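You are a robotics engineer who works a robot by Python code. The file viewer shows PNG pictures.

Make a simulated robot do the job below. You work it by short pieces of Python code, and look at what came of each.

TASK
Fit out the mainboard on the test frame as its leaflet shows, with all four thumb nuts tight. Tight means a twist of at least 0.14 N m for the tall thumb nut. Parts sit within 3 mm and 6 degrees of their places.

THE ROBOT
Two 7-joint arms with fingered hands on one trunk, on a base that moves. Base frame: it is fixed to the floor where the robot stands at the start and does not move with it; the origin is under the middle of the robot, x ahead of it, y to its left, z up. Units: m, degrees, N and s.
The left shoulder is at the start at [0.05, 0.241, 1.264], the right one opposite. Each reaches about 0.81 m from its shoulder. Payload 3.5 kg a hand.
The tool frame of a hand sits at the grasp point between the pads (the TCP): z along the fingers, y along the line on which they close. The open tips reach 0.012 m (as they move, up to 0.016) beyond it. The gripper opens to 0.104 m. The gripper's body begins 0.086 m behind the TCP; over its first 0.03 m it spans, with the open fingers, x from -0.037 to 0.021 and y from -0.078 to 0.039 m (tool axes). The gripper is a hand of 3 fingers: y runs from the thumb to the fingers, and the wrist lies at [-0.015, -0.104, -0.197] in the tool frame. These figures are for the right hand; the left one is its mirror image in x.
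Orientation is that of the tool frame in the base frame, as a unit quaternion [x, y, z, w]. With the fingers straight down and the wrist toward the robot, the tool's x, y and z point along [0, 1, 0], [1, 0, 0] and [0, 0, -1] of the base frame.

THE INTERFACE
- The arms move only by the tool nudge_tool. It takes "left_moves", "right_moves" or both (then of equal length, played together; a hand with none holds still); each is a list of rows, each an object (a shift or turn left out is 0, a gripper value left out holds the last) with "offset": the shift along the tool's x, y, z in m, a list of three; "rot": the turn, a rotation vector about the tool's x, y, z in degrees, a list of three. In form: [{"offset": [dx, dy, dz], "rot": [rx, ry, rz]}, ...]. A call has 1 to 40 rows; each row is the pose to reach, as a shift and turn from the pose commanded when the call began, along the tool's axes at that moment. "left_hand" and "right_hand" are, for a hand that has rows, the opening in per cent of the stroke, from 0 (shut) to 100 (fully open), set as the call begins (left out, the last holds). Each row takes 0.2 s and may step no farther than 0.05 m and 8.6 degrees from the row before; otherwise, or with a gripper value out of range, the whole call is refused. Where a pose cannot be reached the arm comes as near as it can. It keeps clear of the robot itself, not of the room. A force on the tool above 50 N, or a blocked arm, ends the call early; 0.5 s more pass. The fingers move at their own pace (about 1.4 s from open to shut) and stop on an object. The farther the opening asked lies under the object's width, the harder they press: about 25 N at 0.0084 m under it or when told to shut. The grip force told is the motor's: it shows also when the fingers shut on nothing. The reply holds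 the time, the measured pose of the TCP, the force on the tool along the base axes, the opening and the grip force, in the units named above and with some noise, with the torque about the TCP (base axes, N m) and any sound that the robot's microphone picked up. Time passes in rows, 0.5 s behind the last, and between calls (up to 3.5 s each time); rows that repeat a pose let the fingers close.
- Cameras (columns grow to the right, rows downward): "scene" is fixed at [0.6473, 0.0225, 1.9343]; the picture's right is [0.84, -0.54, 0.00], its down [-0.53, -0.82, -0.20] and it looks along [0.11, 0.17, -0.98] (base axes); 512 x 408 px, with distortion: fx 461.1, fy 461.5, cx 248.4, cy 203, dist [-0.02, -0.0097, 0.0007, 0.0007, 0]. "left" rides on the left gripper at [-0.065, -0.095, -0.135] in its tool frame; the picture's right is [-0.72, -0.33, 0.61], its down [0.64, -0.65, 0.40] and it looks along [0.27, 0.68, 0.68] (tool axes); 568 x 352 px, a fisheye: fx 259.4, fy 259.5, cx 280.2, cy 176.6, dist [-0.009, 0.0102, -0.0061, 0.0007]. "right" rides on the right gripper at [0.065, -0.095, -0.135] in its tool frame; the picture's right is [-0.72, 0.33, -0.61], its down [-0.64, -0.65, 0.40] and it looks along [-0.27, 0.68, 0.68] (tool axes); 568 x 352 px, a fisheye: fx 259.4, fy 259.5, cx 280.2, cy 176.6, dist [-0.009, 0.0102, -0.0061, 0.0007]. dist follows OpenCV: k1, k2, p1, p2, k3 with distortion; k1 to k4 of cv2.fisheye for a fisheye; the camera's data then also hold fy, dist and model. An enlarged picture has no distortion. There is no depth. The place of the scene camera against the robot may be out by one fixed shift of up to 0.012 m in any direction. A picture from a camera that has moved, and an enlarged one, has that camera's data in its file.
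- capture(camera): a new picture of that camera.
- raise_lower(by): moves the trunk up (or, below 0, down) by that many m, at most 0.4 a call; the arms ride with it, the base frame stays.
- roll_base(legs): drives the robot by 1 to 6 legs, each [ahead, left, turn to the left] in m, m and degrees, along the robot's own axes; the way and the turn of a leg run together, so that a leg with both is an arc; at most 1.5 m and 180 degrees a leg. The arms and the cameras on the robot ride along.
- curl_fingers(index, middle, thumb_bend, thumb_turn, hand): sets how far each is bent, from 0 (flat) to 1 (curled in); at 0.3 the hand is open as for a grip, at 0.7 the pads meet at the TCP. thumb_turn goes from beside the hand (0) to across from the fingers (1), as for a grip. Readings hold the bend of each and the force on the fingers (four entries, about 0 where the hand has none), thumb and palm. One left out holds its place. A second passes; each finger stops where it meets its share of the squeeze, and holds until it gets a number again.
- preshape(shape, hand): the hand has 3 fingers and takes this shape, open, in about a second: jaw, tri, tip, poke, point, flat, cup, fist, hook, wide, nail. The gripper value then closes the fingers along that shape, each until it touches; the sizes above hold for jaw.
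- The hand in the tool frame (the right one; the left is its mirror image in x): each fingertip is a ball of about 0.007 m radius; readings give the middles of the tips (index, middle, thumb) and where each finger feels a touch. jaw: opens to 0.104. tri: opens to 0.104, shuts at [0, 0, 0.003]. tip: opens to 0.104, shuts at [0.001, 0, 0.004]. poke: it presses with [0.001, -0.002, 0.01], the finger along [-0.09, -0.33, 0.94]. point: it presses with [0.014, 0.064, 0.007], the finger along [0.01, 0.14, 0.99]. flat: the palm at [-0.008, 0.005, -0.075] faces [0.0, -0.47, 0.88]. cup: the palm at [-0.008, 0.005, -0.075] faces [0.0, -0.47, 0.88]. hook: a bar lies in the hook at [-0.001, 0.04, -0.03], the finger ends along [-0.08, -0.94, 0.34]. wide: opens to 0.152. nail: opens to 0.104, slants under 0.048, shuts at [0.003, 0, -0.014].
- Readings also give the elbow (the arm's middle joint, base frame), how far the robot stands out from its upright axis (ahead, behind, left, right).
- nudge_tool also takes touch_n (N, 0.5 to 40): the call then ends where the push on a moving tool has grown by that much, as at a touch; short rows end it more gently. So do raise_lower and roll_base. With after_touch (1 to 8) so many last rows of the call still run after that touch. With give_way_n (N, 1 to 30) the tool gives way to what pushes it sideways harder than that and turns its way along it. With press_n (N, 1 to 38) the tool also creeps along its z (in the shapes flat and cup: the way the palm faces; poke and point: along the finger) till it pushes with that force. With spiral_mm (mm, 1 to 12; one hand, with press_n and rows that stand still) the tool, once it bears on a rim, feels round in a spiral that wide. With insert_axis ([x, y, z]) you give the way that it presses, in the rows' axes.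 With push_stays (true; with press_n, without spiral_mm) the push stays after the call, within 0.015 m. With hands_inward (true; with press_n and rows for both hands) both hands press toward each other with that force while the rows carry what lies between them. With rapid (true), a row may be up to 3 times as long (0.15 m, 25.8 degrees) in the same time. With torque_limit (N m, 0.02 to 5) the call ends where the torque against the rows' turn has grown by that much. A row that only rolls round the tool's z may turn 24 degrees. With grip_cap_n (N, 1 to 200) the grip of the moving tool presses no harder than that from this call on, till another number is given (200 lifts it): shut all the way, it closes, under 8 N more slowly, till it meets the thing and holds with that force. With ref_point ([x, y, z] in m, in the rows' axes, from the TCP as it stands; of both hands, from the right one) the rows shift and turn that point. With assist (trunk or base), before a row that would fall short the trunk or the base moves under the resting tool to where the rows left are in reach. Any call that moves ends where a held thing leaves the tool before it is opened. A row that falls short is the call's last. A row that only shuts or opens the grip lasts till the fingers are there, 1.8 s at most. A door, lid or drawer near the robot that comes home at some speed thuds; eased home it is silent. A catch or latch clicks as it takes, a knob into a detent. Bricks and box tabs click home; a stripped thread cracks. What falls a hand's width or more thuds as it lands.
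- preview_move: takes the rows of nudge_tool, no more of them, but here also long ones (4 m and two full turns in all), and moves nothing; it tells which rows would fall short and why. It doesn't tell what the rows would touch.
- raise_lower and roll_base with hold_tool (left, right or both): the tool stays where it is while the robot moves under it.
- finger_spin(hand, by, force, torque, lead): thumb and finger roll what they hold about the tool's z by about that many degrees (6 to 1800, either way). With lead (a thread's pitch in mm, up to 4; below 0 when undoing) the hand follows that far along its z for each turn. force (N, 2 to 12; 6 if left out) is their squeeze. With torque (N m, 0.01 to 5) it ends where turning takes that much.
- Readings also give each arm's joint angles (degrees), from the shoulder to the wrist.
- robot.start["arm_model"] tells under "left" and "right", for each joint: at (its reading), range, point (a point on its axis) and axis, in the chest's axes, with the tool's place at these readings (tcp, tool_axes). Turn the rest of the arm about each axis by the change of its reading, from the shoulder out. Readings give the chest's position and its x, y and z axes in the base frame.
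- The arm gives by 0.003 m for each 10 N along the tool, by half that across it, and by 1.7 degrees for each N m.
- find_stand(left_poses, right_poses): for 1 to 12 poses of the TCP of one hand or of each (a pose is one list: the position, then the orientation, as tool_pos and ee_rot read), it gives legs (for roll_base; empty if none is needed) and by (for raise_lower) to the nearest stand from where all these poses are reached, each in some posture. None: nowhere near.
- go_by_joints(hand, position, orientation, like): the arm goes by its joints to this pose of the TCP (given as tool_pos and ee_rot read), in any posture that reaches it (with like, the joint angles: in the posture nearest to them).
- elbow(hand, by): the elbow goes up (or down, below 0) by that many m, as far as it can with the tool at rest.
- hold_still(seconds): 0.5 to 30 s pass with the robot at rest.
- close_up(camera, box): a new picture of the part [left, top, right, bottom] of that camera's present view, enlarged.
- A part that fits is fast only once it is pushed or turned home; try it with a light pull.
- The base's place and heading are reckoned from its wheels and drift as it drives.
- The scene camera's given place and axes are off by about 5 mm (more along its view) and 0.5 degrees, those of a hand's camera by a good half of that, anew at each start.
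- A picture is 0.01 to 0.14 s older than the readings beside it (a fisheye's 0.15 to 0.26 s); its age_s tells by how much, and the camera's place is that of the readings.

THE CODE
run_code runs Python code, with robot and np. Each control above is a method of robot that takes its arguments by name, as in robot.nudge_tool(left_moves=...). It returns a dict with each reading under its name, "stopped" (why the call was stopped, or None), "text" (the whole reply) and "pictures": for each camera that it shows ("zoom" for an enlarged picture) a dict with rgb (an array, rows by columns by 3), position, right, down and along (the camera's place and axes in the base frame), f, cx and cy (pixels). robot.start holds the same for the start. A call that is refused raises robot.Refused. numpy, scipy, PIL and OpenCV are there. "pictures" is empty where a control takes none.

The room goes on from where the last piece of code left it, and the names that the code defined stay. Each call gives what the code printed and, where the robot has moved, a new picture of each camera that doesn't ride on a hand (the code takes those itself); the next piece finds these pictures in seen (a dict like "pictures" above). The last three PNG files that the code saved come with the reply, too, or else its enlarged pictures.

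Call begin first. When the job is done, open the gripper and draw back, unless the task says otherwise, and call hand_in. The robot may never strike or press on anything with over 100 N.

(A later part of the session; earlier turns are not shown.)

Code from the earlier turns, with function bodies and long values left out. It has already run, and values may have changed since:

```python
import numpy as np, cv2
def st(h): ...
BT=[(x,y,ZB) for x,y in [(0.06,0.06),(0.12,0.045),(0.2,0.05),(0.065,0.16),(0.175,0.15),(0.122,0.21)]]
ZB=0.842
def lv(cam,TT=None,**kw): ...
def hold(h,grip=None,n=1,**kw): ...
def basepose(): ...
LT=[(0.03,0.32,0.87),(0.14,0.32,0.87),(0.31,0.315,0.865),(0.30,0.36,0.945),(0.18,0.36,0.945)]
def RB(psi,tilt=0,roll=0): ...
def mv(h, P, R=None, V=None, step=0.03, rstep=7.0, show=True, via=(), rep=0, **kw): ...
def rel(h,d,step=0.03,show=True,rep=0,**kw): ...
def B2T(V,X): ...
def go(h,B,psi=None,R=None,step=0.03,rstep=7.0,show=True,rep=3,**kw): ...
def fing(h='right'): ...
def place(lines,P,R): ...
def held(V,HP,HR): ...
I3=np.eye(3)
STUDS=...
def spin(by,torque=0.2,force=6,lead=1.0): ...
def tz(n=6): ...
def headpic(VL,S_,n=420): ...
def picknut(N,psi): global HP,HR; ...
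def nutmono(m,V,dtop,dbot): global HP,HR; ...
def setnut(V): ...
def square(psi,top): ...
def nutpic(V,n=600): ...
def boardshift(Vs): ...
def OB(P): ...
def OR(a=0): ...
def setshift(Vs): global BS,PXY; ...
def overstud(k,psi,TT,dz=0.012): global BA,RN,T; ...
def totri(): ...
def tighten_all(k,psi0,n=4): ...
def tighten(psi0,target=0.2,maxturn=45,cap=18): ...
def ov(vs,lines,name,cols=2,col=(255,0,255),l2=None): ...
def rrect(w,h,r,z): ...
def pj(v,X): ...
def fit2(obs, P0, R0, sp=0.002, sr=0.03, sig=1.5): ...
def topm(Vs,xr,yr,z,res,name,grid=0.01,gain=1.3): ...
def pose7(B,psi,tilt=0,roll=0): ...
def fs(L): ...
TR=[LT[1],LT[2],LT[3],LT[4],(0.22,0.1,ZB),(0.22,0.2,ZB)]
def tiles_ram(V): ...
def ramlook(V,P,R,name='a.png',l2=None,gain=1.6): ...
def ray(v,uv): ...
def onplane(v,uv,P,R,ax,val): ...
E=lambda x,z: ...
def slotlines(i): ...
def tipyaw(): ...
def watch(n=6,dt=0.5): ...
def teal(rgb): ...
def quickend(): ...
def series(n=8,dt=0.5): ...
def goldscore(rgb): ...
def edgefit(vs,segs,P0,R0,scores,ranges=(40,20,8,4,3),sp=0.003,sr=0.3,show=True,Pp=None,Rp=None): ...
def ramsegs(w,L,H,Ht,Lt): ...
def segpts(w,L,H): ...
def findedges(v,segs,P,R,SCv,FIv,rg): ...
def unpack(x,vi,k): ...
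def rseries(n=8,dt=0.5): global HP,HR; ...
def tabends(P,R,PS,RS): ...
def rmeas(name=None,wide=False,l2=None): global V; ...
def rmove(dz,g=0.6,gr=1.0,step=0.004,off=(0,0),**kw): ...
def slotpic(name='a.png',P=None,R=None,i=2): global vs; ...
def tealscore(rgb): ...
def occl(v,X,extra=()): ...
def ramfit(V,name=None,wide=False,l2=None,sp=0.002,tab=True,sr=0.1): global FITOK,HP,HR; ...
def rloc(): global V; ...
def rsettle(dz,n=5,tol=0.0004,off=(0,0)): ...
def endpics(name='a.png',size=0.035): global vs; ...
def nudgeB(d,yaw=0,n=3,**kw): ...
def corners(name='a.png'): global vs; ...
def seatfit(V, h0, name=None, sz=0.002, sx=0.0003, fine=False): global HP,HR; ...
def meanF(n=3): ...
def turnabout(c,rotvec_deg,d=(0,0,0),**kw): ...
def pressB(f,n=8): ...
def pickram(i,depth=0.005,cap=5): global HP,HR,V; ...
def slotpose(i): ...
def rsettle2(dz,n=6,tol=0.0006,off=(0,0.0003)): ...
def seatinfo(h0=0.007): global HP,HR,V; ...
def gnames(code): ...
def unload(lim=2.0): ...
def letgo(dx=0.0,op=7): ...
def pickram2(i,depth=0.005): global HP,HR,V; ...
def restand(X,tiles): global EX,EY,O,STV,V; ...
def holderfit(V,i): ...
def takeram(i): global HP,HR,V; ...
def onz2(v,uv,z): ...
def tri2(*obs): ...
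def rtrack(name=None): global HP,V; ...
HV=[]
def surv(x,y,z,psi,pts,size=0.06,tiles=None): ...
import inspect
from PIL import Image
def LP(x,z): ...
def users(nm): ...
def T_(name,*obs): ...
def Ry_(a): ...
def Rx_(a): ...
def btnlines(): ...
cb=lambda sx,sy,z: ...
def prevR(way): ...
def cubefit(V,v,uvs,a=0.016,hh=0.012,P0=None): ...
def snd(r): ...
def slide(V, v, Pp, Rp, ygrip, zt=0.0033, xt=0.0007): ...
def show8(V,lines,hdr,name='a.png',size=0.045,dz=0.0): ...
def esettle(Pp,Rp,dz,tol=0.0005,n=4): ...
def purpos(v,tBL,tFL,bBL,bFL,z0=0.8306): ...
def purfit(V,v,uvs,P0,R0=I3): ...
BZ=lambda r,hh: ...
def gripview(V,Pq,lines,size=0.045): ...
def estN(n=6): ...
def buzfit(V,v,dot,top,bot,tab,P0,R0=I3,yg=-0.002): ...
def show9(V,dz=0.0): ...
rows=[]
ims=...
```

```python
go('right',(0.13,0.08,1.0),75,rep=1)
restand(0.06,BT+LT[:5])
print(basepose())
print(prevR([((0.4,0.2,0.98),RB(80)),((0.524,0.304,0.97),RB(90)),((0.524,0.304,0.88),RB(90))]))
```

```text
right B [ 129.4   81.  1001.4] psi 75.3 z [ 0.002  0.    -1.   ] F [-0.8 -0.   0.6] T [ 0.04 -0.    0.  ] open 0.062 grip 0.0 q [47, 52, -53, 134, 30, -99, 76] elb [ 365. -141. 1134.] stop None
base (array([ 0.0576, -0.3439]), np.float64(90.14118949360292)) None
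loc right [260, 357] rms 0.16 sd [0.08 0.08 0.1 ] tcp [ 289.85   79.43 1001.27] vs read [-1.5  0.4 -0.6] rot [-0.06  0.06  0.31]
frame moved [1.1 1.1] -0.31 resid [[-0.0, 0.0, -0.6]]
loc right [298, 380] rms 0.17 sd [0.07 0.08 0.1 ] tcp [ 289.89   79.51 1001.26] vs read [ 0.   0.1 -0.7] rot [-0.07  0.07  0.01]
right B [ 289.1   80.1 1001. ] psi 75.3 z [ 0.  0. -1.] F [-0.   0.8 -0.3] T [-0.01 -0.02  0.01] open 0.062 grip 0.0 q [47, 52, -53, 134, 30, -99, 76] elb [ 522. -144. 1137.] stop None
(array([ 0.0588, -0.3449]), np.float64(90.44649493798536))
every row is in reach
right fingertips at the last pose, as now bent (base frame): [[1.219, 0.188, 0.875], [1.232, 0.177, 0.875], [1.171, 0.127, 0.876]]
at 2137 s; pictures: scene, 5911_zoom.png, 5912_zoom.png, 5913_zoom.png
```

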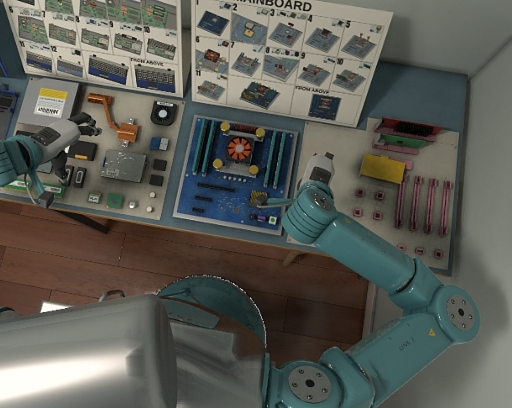

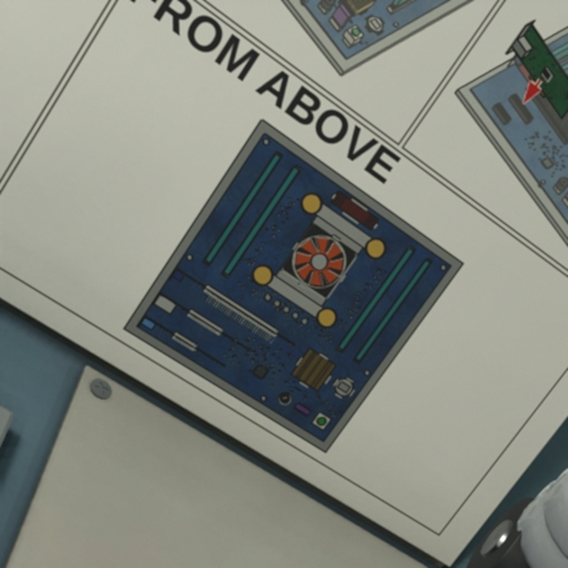

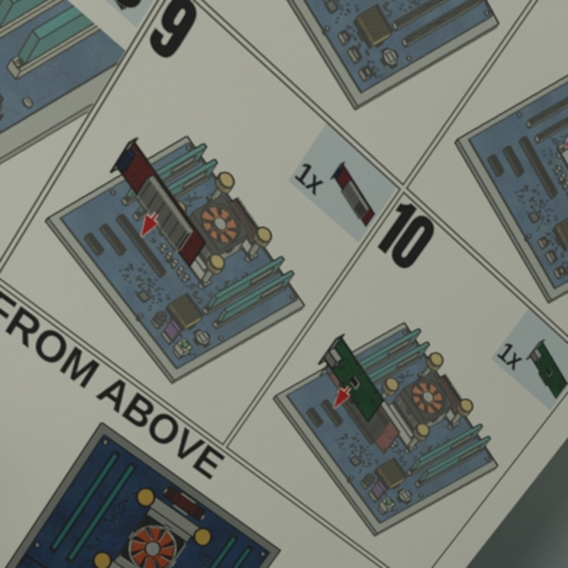

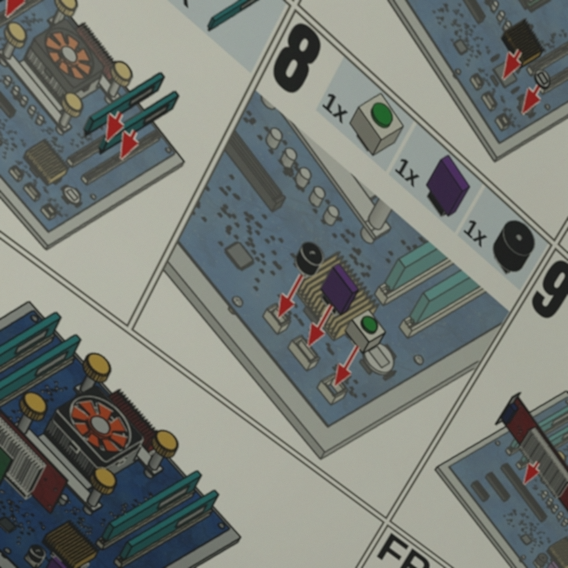

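```python
CV=[]
go('right',(0.45,0.17,0.97),70,rep=0)
go('right',(0.56,0.17,0.95),80,rep=3)
V=lv('right',TR); CV.append(V)
V.look(np.array([0.515,0.275,0.855]),0.19,'a.png',n=1400,gain=1.7)
go('right',(0.57,0.30,0.96),85,rep=3)
V=lv('right',TR); CV.append(V)
V.look(np.array([0.515,0.275,0.86]),0.19,'b.png',n=1400,gain=1.7)
V.look(np.array([0.48,0.19,0.84]),0.14,'c.png',n=1200,gain=1.5);
```

```text
right B [449.9 168.3 969.2] psi 70.0 z [ 0.001  0.004 -1.   ] F [-0.6  0.5 -0.2] T [ 0.01 -0.01 -0.03] open 0.062 grip 0.1 q [44, 64, -46, 106, 39, -70, 59] elb [ 560. -183. 1168.] stop None
right B [559.6 170.6 951.7] psi 79.7 z [ 0.002 -0.006 -1.   ] F [ 0.3  0.3 -0.3] T [-0.04  0.01  0.01] open 0.062 grip 0.2 q [42, 72, -47, 87, 59, -48, 29] elb [ 576. -209. 1193.] stop None
loc right [0, 91] rms 0.08 sd [0.46 0.48 0.48] tcp [560.98 171.03 951.68] vs read [ 1.1  0.5 -0.2] rot [ 0.06 -0.08 -0.05]
right B [571.5 301.4 960.5] psi 85.2 z [-0.008  0.004 -1.   ] F [-0.6 -0.8  0.2] T [ 0.01 -0.02  0.02] open 0.062 grip 0.1 q [70, 40, -45, 28, 66, -50, -16] elb [ 476.  -61. 1191.] stop None
loc right [0, 131] rms 0.11 sd [0.18 0.3  0.2 ] tcp [572.34 302.27 960.65] vs read [ 0.2  1.  -0. ] rot [ 0.05  0.   -0.12]
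at 2143 s; pictures: scene, a.png, b.png, c.png
```

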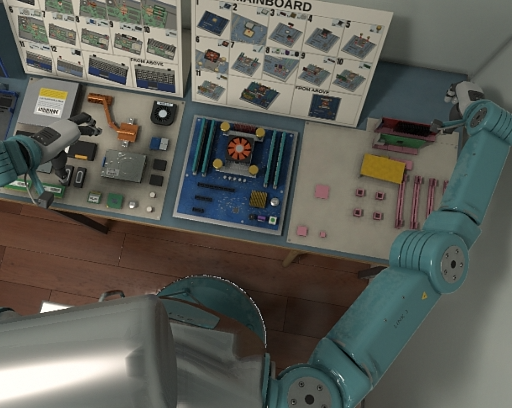

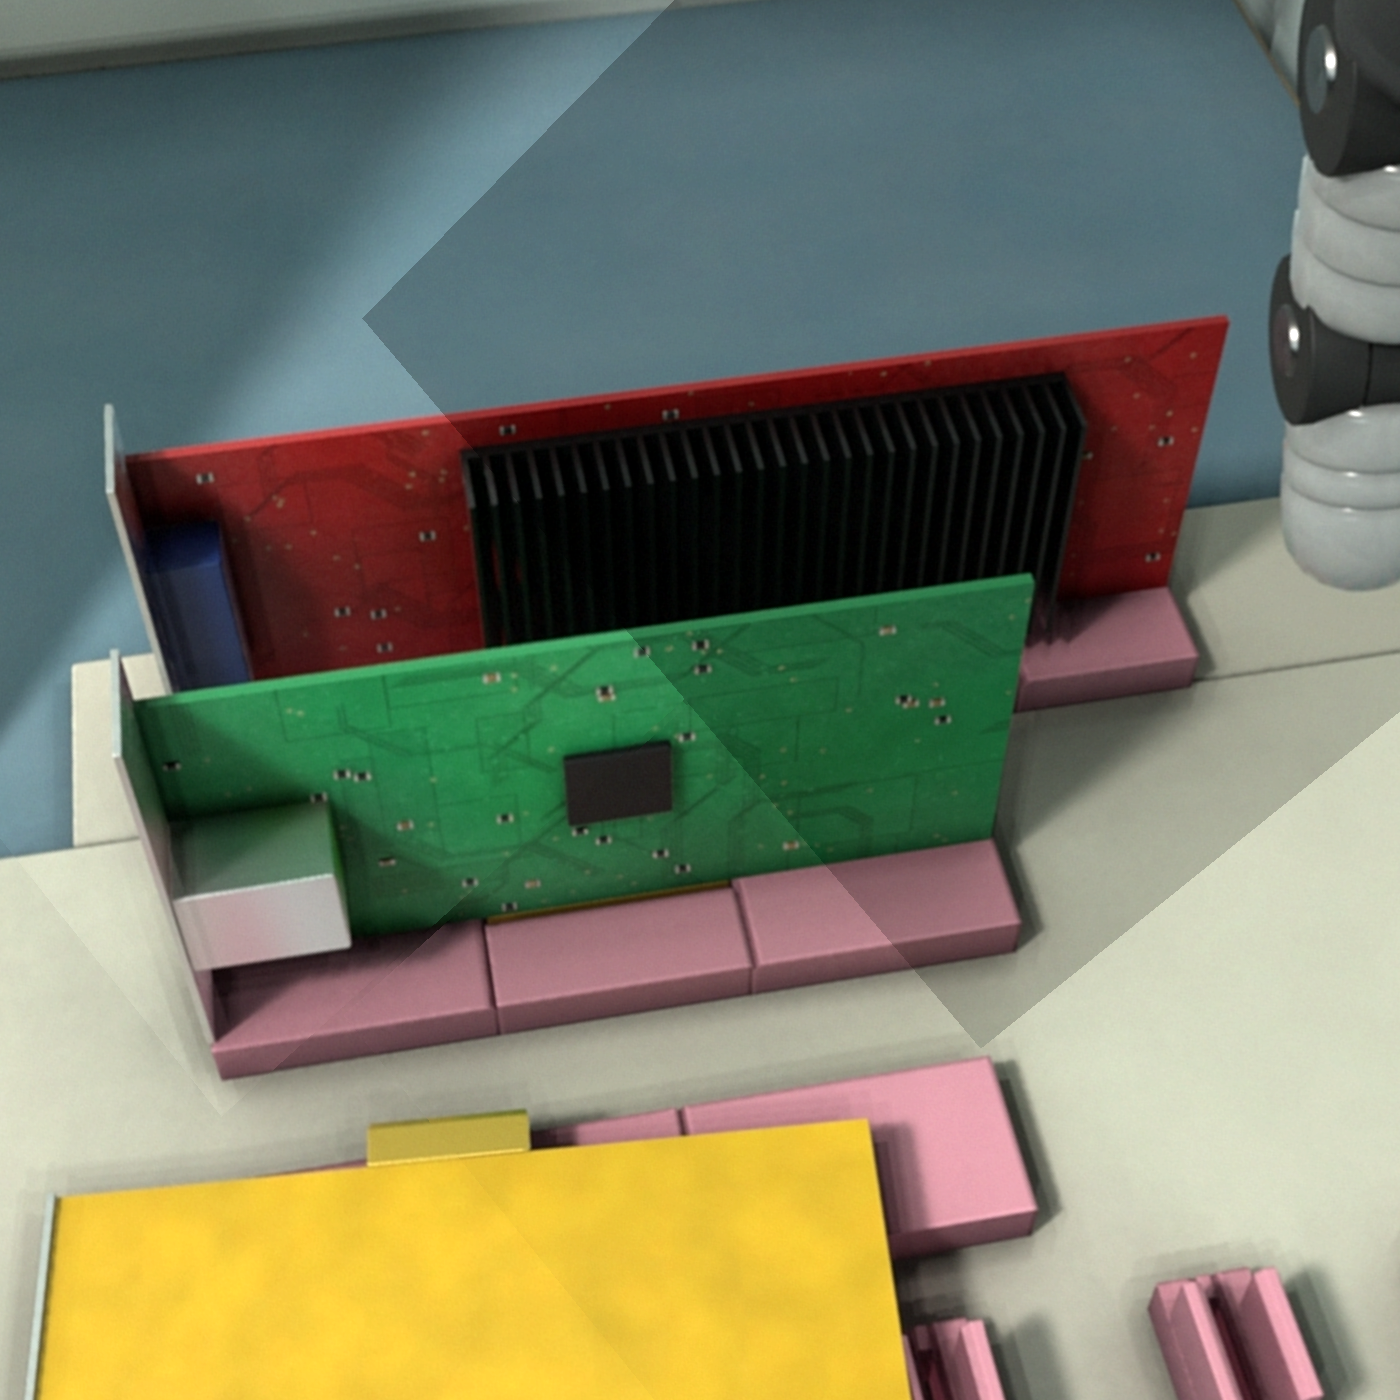

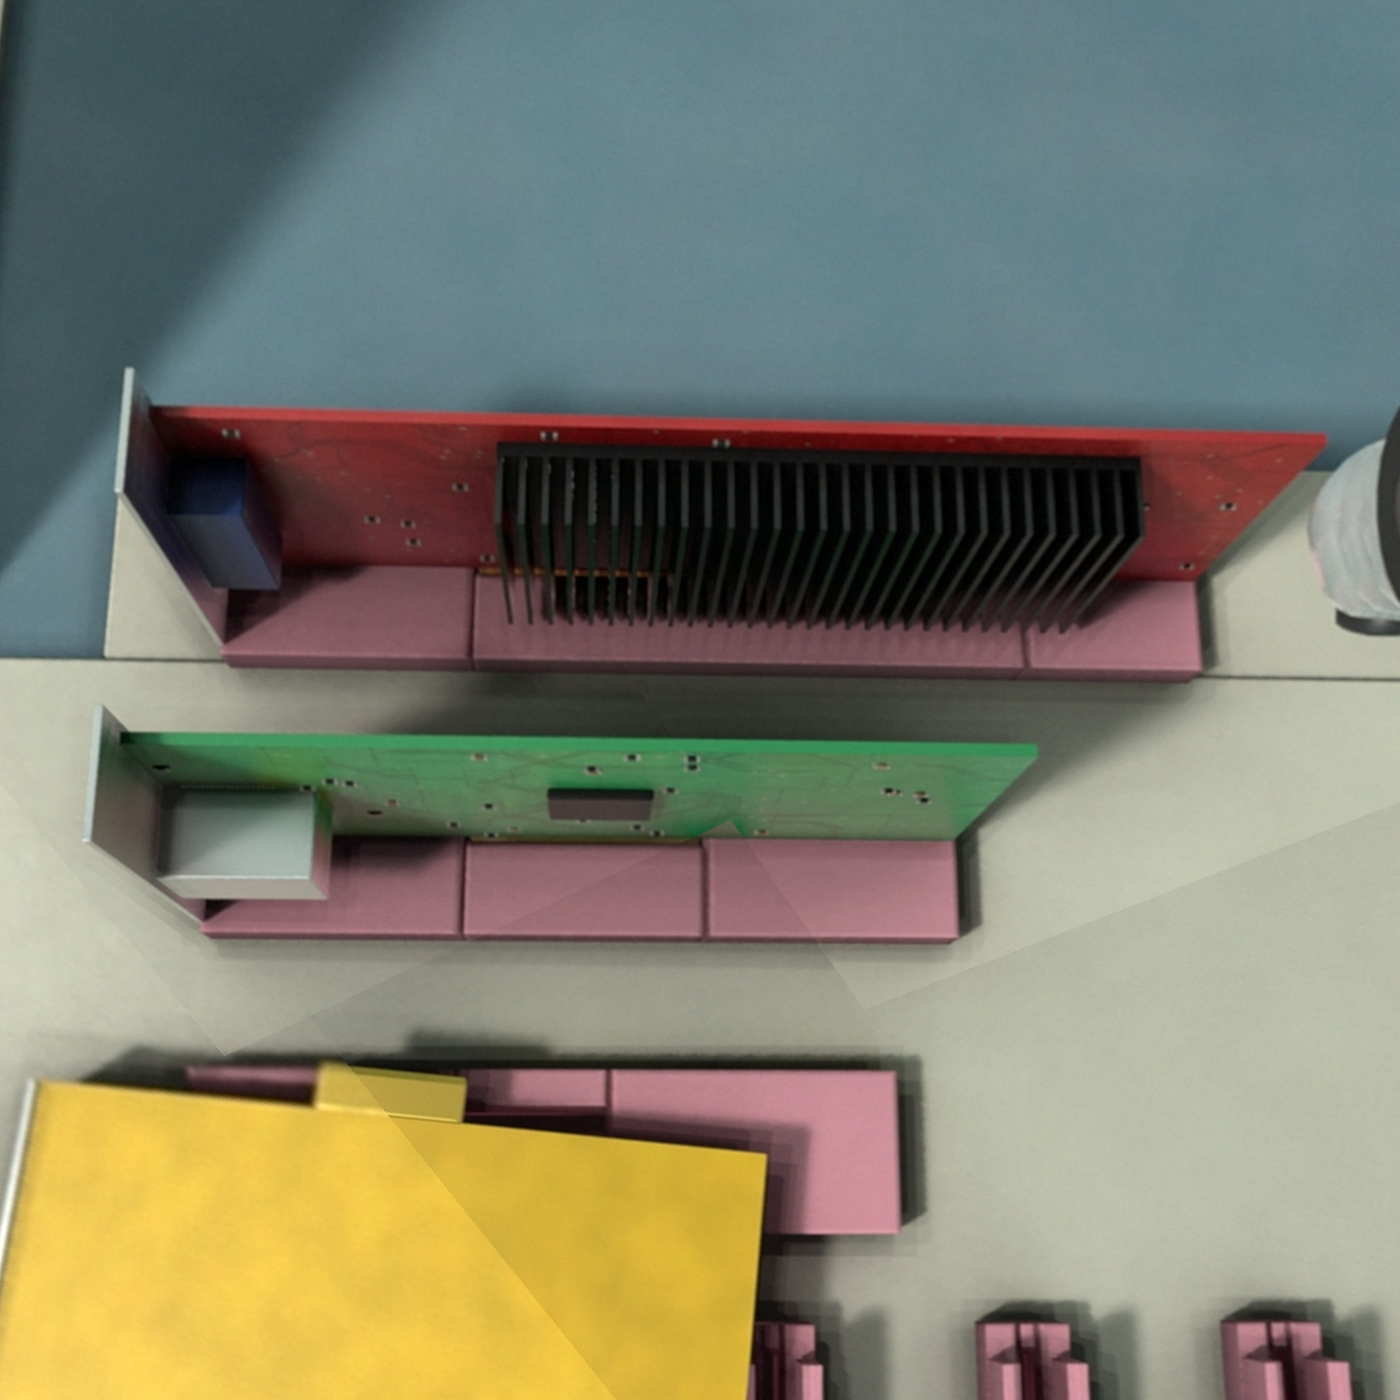

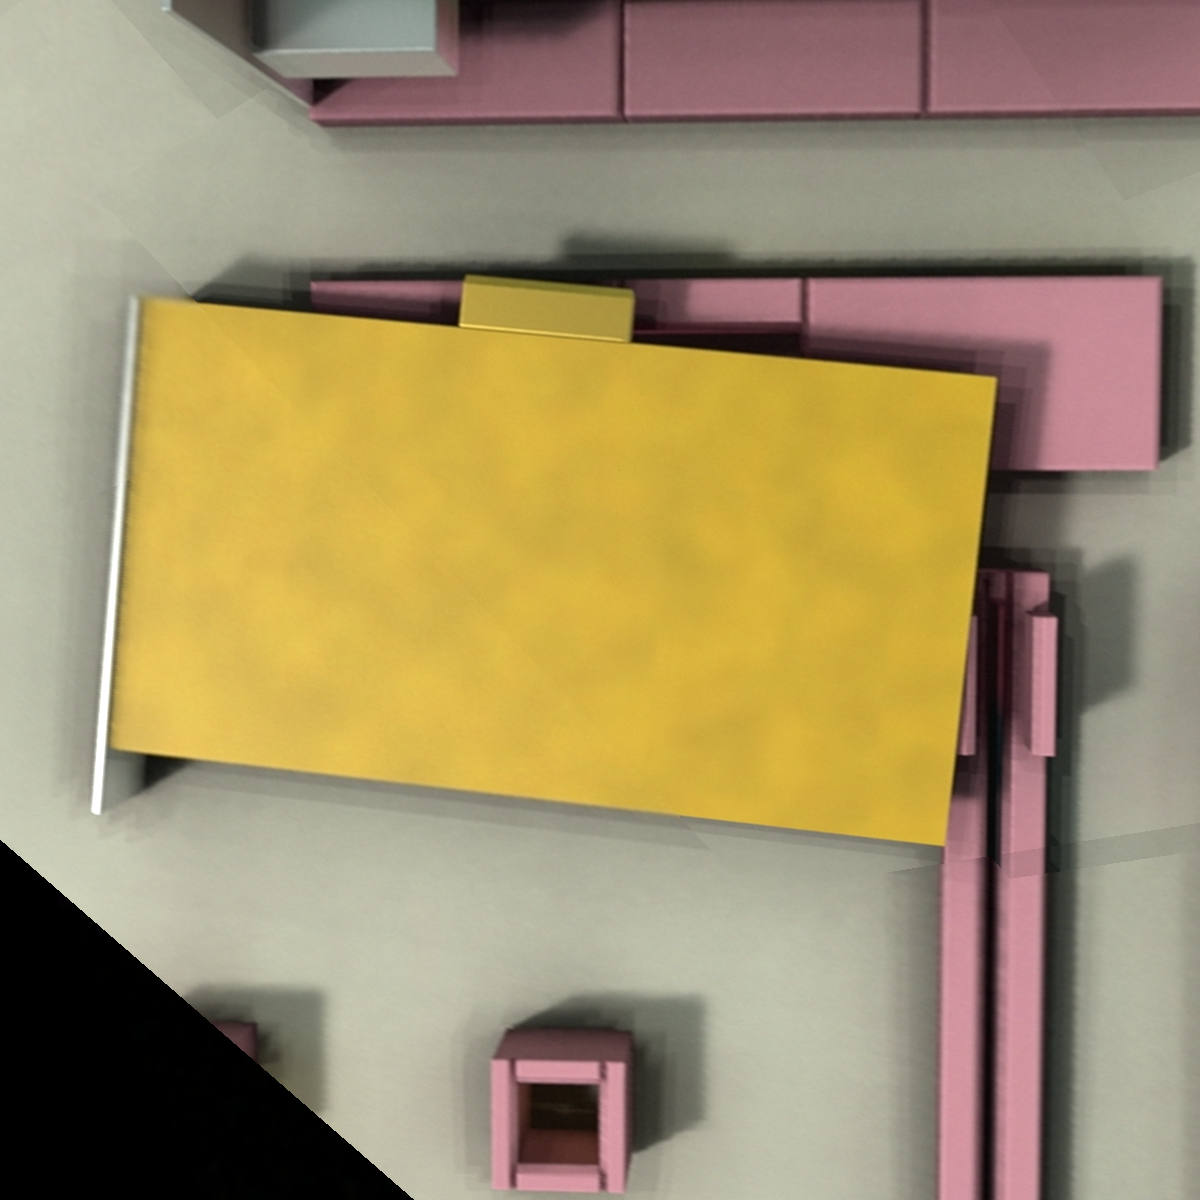

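```python
ca=CV[0].look(np.array([0.515,0.275,0.855]),0.19,None,n=1400,gain=1.7,grab=False)
cb_=CV[1].look(np.array([0.515,0.275,0.86]),0.19,None,n=1400,gain=1.7,grab=False)
cc=CV[1].look(np.array([0.48,0.19,0.84]),0.14,None,n=1200,gain=1.5,grab=False)
for nm,a_,b_ in [('R top right front',(1229,322),(1326,441)),('R top right back',(1227,316),(1325,433)),('R top left front',(128,461),(149,413)),
 ('R brk top back',(108,405),(130,369)),('R brk top front',(111,490),(120,491)),('R hs TL back',(462,454),(499,443)),('R hs TL front',(472,506),(499,523)),
 ('R hs TR back',(1065,375),(1140,459)),('R hs TR front',(1087,427),(1143,535)),('R bot right',(1169,586),(1197,580)),('R holder FR top',(1196,657),(1201,668)),('R holder FR bot',(1193,684),(1194,682)),
 ('R blue top front right',(222,567),(243,516)),
 ('G top right front',(1033,583),(1037,756)),('G top right back',(1031,574),(1036,745)),('G top left',(136,712),(121,744)),('G brk back',(114,651),(100,707)),('G brk front',(118,756),(87,840)),('G bot right',(993,838),(956,839)),
 ('G tab L',(485,920),(464,839)),('G tab R',(733,881),(705,840)),('G holder FL top',(213,1045),(201,930)),('G holder FR bot',(1015,950),(955,943)),('G jack TR front',(335,873),(312,876)),('G chip TL',(565,759),(548,797)),('G chip TR',(671,747),(654,798))]:
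    T_(nm,(ca,a_),(cb_,b_))
for nm,a_,b_ in [('Y bot right',(868,1120),(996,377)),('Y bot left',(57,1197),(140,298)),('Y tab L tip',(369,1125),(465,275)),('Y tab R tip',(527,1111),(634,289)),('Y tab L root',(368,1166),(460,326)),('Y tab R root',(530,1151),(631,341)),('Y holder BR',(989,1057),(1160,277)),('Y holder FR',(1035,1211),(1159,467))]:
    T_(nm,(ca,a_),(cc,b_))
```

```text
R top right front [594.96 304.42 884.14] [array([ 0.4, -0.1]), array([-0.5, -0. ])]
R top right back [594.92 305.46 884.33] [array([-0.1,  0. ]), array([0.1, 0. ])]
R top left front [444.83 304.03 884.68] [array([-0.4, -0.1]), array([0.5, 0.1])]
R brk top back [444.07 306.2  892.62] [array([0.8, 0.2]), array([-0.8, -0.2])]
R brk top front [444.28 290.27 892.93] [array([1.1, 0.2]), array([-1.1, -0.3])]
R hs TL back [487.93 303.85 878.44] [array([-0., -0.]), array([0., 0.])]
R hs TL front [488.19 292.23 880.05] [array([1.3, 0.1]), array([-1.3, -0.3])]
R hs TR back [571.88 303.52 879.  ] [array([ 0.6, -0.1]), array([-0.6, -0.1])]
R hs TR front [571.64 292.79 879.15] [array([-0.3,  0. ]), array([0.3, 0. ])]
R bot right [595.52 304.27 830.38] [array([ 1.1, -0.2]), array([-1.1, -0.1])]
R holder FR top [595.22 289.9  829.8 ] [array([ 1.3, -0.2]), array([-1.3, -0.1])]
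R holder FR bot [595.79 289.33 823.97] [array([ 2.5, -0.4]), array([-2.5, -0.3])]
R blue top front right [454.44 295.79 871.3 ] [array([0.3, 0. ]), array([-0.3, -0.1])]
G top right front [554.6  261.63 884.71] [array([ 1. , -0.1]), array([-1. , -0.1])]
G top right back [554.59 262.94 884.94] [array([ 0.2, -0. ]), array([-0.2, -0. ])]
G top left [444.79 261.63 884.1 ] [array([0., 0.]), array([-0., -0.])]
G brk back [444.16 263.87 892.66] [array([1.5, 0.3]), array([-1.5, -0.3])]
G brk front [444.13 248.43 892.34] [array([0.4, 0.1]), array([-0.4, -0.1])]
G bot right [555.36 262.11 830.39] [array([ 1. , -0.1]), array([-1. , -0.1])]
G tab L [482.   261.05 831.06] [array([-1.5, -0.1]), array([1.4, 0.3])]
G tab R [517.42 261.49 830.53] [array([ 1.1, -0. ]), array([-1. , -0.2])]
G holder FL top [444.56 247.12 832.15] [array([0.8, 0.1]), array([-0.7, -0.1])]
G holder FR bot [555.65 247.45 823.39] [array([ 3.7, -0.4]), array([-3.4, -0.5])]
G jack TR front [464.66 249.85 862.43] [array([0.7, 0.1]), array([-0.7, -0.1])]
G chip TL [494.9  260.01 865.41] [array([0.4, 0. ]), array([-0.4, -0.1])]
G chip TR [508.66 260.31 864.3 ] [array([ 0.9, -0. ]), array([-0.8, -0.2])]
Y bot right [525.27 215.71 841.15] [array([ 0.2, -0. ]), array([-0.2, -0. ])]
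Y bot left [425.36 225.3  838.08] [array([-0.8, -0.1]), array([0.8, 0.1])]
Y tab L tip [464.11 227.75 838.76] [array([0.5, 0. ]), array([-0.5, -0.1])]
Y tab R tip [483.85 226.01 838.87] [array([0.5, 0. ]), array([-0.6, -0.1])]
Y tab L root [463.54 221.82 839.23] [array([0.7, 0. ]), array([-0.7, -0.1])]
Y tab R root [483.5  220.01 839.57] [array([1., 0.]), array([-1. , -0.2])]
Y holder BR [545.2  227.64 830.26] [array([ 0.1, -0. ]), array([-0.1, -0. ])]
Y holder FR [545.42 205.4  829.44] [array([ 1.8, -0.1]), array([-1.9, -0.3])]
at 2143 s; pictures: none, as the robot has not moved
```

```python
def seg(a,b): return np.array([a,b],float)/1000
def cardlines(c):
    xl,xr,tb={'red':(-80,70.2,42),'green':(-55,55,17),'yellow':(-48.2,51.8,10)}[c]
    L_=[np.array([(xl,-0.8,0),(xl,-0.8,54),(xr,-0.8,54),(xr,-0.8,0),(xl,-0.8,0)])/1000, seg((xl,0.8,54),(xr,0.8,54)),
        np.array([(-tb,-0.9,0),(-tb,-0.9,-6),(tb,-0.9,-6),(tb,-0.9,0)])/1000,
        np.array([(xl-0.6,1.3,0),(xl-0.6,1.3,62.2),(xl-0.6,-14.4,62.2),(xl-0.6,-14.4,0),(xl-0.6,1.3,0)])/1000]
    if c=='red': L_+=[np.array([(-36.8,-0.8,48.8),(-36.8,-12.4,48.8),(47.1,-12.4,48.8),(47.1,-0.8,48.8),(-36.8,-0.8,48.8)])/1000]
    return L_
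CH={'red':np.array([0.5248,0.3049,0.8304]),'green':np.array([0.4998,0.2623,0.8304])}
hold('right',24,2); fing()
R90_=RB(90)
gr=np.array([0.0,-0.0058,0.0476])   # TCP in card frame
mv('right',CH['red']+gr+[0,0,0.035],R90_,step=0.015,rep=3)
V=lv('right',TR); CV.append(V)
v=V.look(CH['red']+[-0.03,-0.01,0.04],0.13,None,n=1400,gain=1.7)
ov([v],place(cardlines('red'),CH['red'],I3)+place(cardlines('green'),CH['green'],I3),'a.png',cols=1)
```

```text
jaw open 0.025 grip 0.0 ff [0.0, 0.0, 0.1, 0.0, 0.0, 0.0] tips [[6.0, 19.3, 4.3], [-11.2, 20.3, 3.7], [-0.2, -20.9, 2.7]] touch None
right B [523.5 296.9 911.5] psi 90.3 z [ 0.004  0.001 -1.   ] F [ 0.5  0.6 -0.6] T [-0.01  0.01  0.01] open 0.025 grip 0.0 q [62, 39, -46, 37, 65, -47, -13] elb [ 470.  -74. 1155.] stop None
loc right [0, 147] rms 0.11 sd [0.12 0.21 0.15] tcp [524.08 298.62 911.55] vs read [0.5 1.6 0.3] rot [ 0.07 -0.04 -0.05]
at 2146 s; pictures: scene, a.png
```

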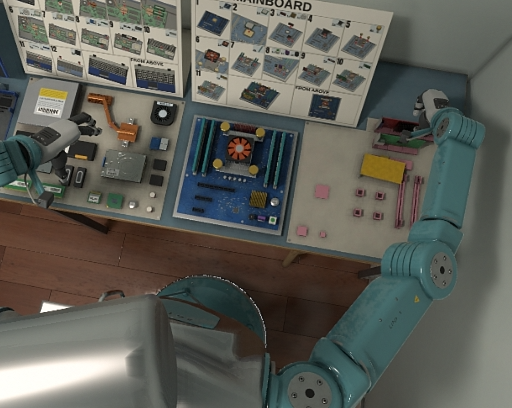

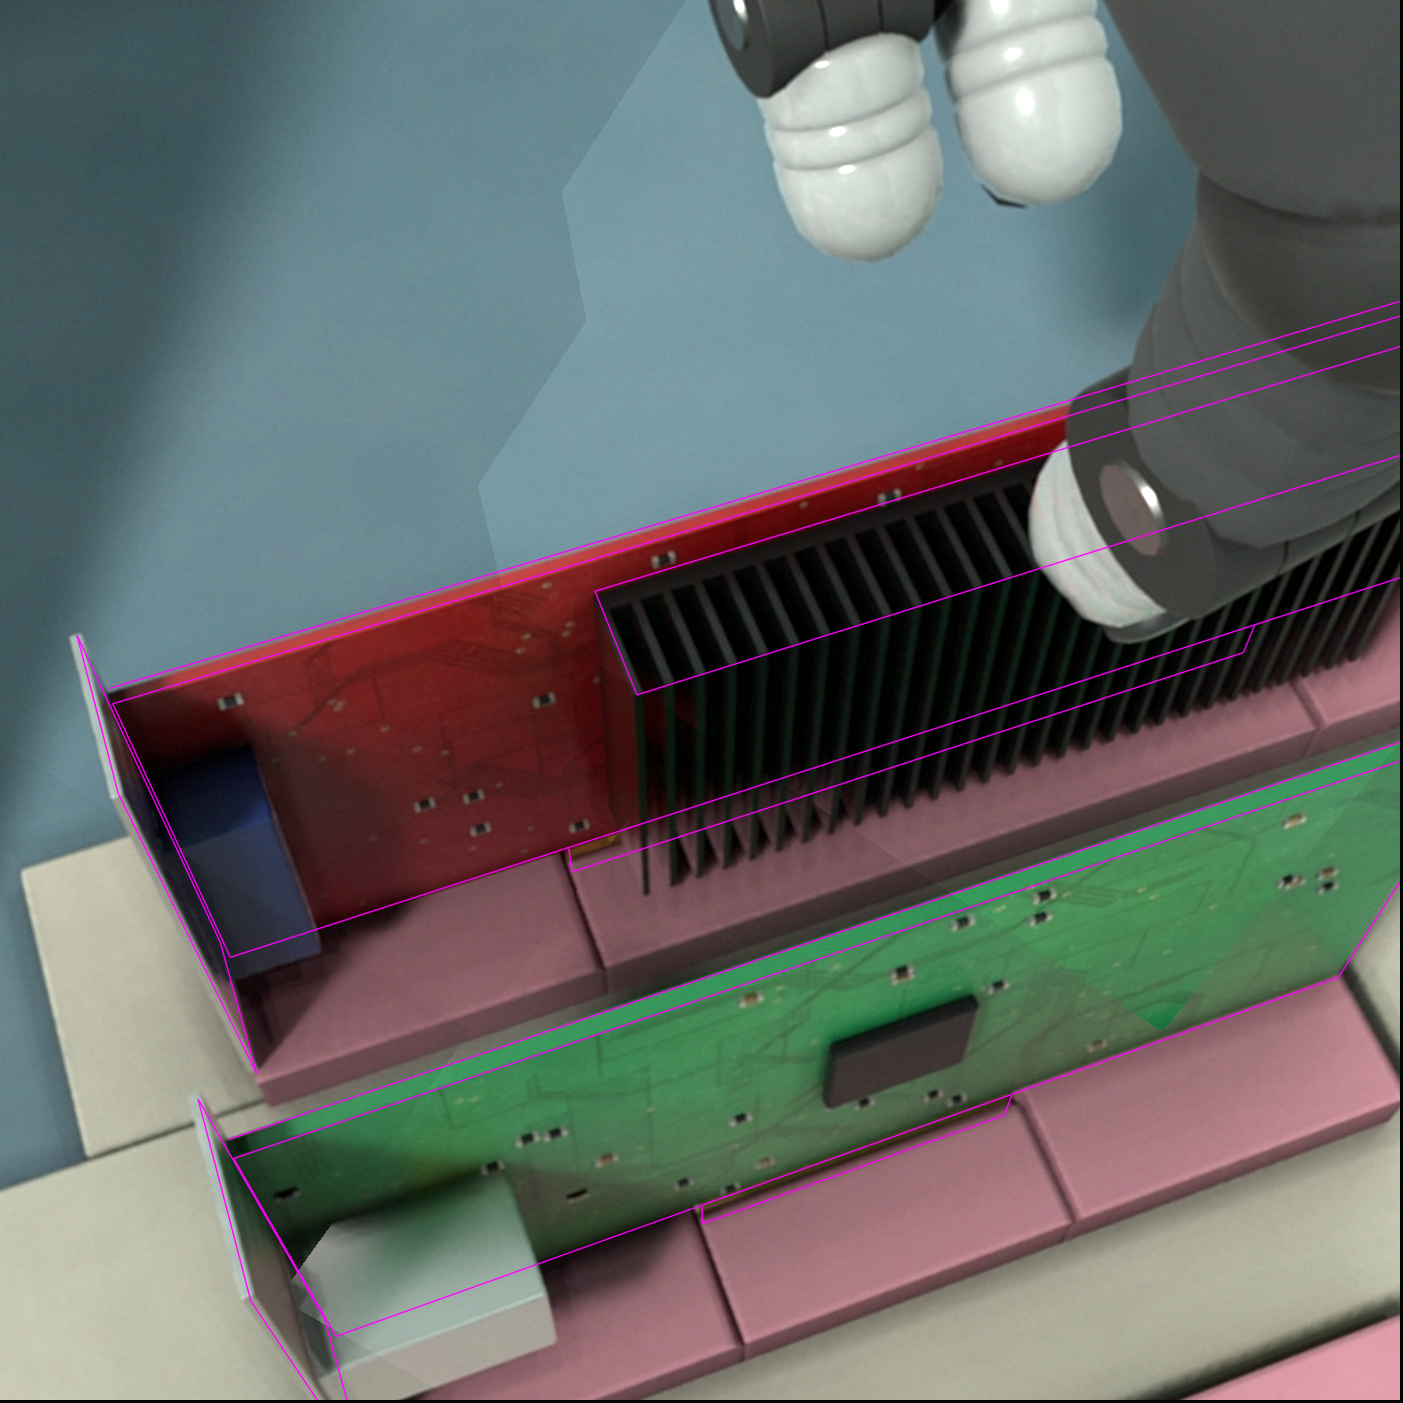

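```python
hold('right',19,2); fing()
Pg=CH['red']+gr+[0,0.0012,0]
mv('right',Pg+[0,0,0.022],R90_,V,step=0.006,rep=3)
V=lv('right',TR); e=Pg+[0,0,0.022]-V.P; print(np.round(e*1000,2))
mv('right',V.P+[e[0]*0.7,e[1]*0.7,Pg[2]-V.P[2]],R90_,V,step=0.003,rep=3,touch_n=1.5)
V=lv('right',TR); e=Pg-V.P; print(np.round(e*1000,2)); fing()
v=V.look(CH['red']+[-0.02,-0.015,0.045],0.11,None,n=1200,gain=1.7)
ov([v],place(cardlines('red'),CH['red'],I3)+place(cardlines('green'),CH['green'],I3),'a.png',cols=1)
```

```text
jaw open 0.0189 grip 0.1 ff [0.1, 0.0, 0.1, 0.1, 0.0, 0.0] tips [[6.0, 15.8, 3.9], [-11.0, 17.2, 3.4], [0.6, -17.2, 2.4]] touch None
right B [523.7 300.1 900.6] psi 89.8 z [ 0.002 -0.006 -1.   ] F [-1.3  0.6 -0.7] T [ 0.01 -0.01  0.02] open 0.0188 grip 0.1 q [63, 37, -45, 32, 66, -45, -16] elb [ 463.  -66. 1158.] stop None
loc right [0, 140] rms 0.11 sd [0.12 0.21 0.15] tcp [524.32 300.4  900.82] vs read [ 0.   1.3 -0.4] rot [ 0.06  0.05 -0.08]
[ 0.48 -0.1  -0.82]
right B [524.1 298.2 877.7] psi 90.0 z [-0.004 -0.006 -1.   ] F [0.6 0.4 0. ] T [ 0.    0.   -0.02] open 0.0188 grip 0.0 q [64, 32, -43, 20, 69, -42, -25] elb [ 440.  -54. 1158.] stop None
loc right [0, 121] rms 0.12 sd [0.13 0.21 0.17] tcp [524.62 299.48 877.05] vs read [-0.3  1.7 -0.3] rot [ 0.1  -0.04 -0.08]
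[0.18 0.82 0.95]
jaw open 0.0188 grip 0.0 ff [0.0, 0.0, 0.0, 0.0, 0.0, 0.0] tips [[6.0, 15.8, 3.9], [-11.0, 17.2, 3.4], [0.8, -18.4, 2.6]] touch None
at 2151 s; pictures: scene, a.png
```

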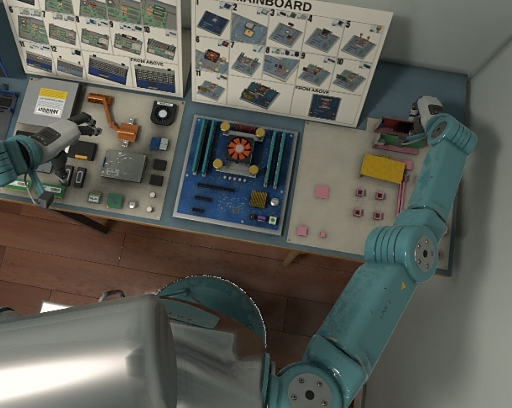

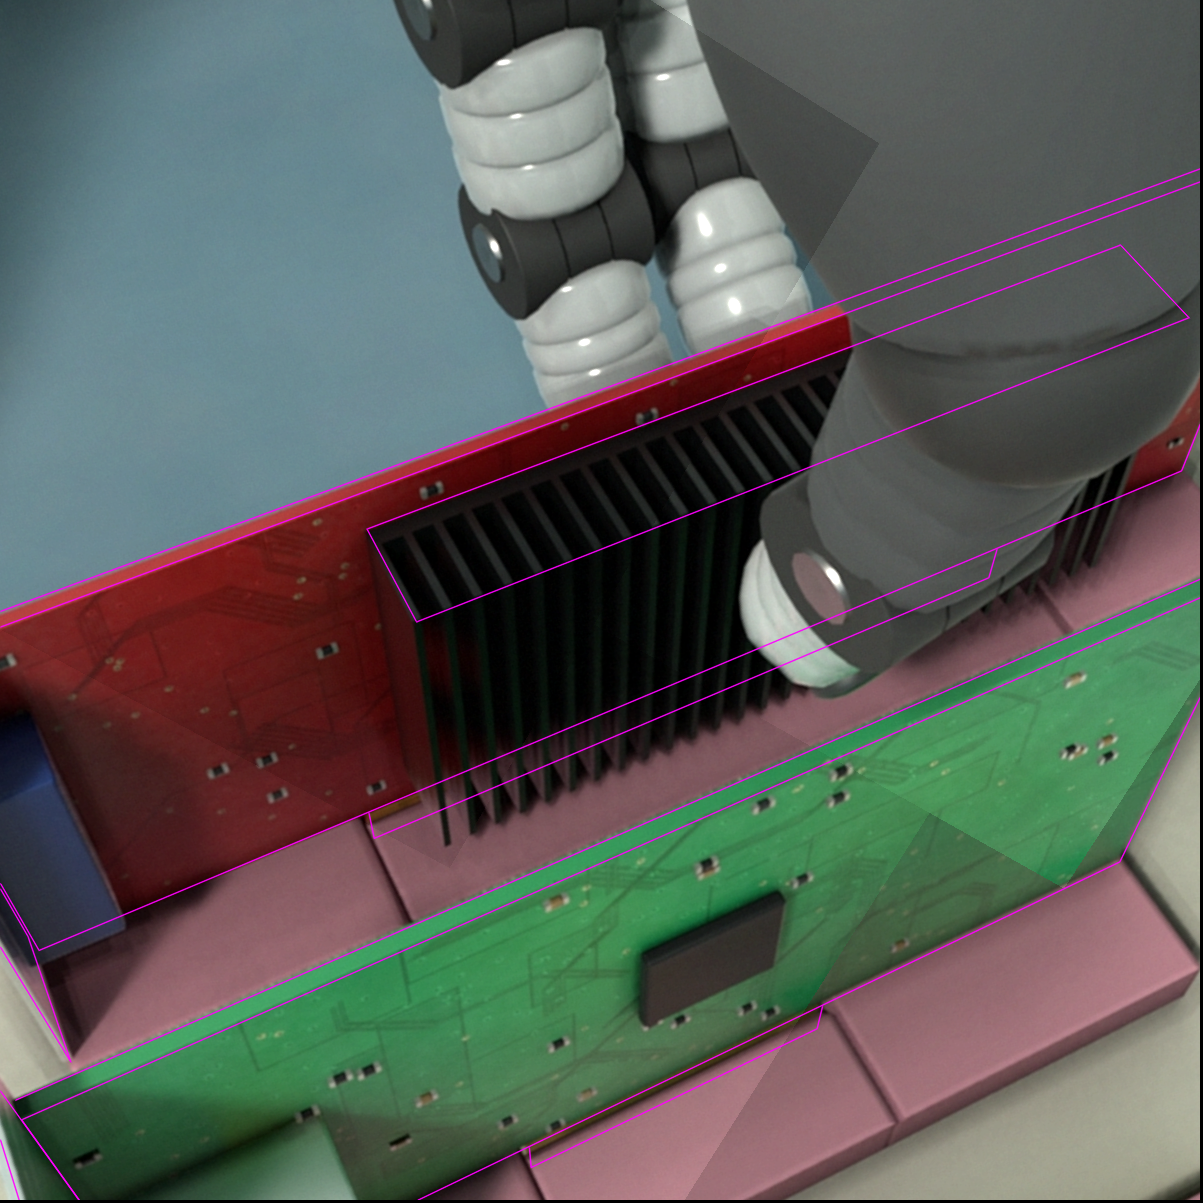

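```python
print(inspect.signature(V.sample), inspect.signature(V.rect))
V.look(CH['red']+[-0.05,-0.005,0.03],0.09,None,n=900)
REF={'red':(V,CH['red'].copy(),I3.copy())}
F0=meanF()
hold('right',0,8,grip_cap_n=7); fing(); st('right')
V=lv('right',TR)
HP=B2T(V,CH['red']); HR=V.Rt.T@I3
v1=V.look(CH['red']+[-0.03,-0.01,0.035],0.13,None,n=900,gain=1.7)
ov([v1],place(cardlines('red'),CH['red'],I3),'a.png',cols=1)
rel('right',(0,0,0.015),step=0.002,rep=3); fing()
F1=meanF(); print(F0,F1)
V=lv('right',TR); Pq,Rq=held(V,HP,HR)
v=V.look(Pq+[-0.03,-0.01,0.03],0.13,None,n=1400,gain=1.7)
ov([v],place(cardlines('red'),Pq,Rq),'b.png',cols=1)
```

```text
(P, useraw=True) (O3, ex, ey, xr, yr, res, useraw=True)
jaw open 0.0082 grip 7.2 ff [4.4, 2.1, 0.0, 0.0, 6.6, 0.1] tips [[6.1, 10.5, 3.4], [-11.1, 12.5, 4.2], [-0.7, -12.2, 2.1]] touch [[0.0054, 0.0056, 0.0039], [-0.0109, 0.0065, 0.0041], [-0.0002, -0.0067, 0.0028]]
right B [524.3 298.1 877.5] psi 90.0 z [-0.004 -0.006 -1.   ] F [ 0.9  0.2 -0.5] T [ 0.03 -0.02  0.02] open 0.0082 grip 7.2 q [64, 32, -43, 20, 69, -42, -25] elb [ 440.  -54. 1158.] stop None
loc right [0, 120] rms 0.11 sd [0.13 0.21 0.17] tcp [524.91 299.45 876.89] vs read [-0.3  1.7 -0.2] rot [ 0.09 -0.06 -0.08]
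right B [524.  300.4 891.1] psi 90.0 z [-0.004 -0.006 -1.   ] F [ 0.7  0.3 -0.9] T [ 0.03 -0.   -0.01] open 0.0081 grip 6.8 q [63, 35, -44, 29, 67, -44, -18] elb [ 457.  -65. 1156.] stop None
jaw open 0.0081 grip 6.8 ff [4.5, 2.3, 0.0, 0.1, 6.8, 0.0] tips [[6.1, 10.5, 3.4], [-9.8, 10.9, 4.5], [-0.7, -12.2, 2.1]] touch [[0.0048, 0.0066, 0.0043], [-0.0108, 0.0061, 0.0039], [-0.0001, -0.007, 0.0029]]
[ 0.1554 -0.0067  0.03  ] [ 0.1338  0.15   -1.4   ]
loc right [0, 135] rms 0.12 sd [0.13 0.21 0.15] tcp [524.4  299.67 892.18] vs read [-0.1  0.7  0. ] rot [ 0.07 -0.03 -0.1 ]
at 2157 s; pictures: scene, a.png, b.png
```

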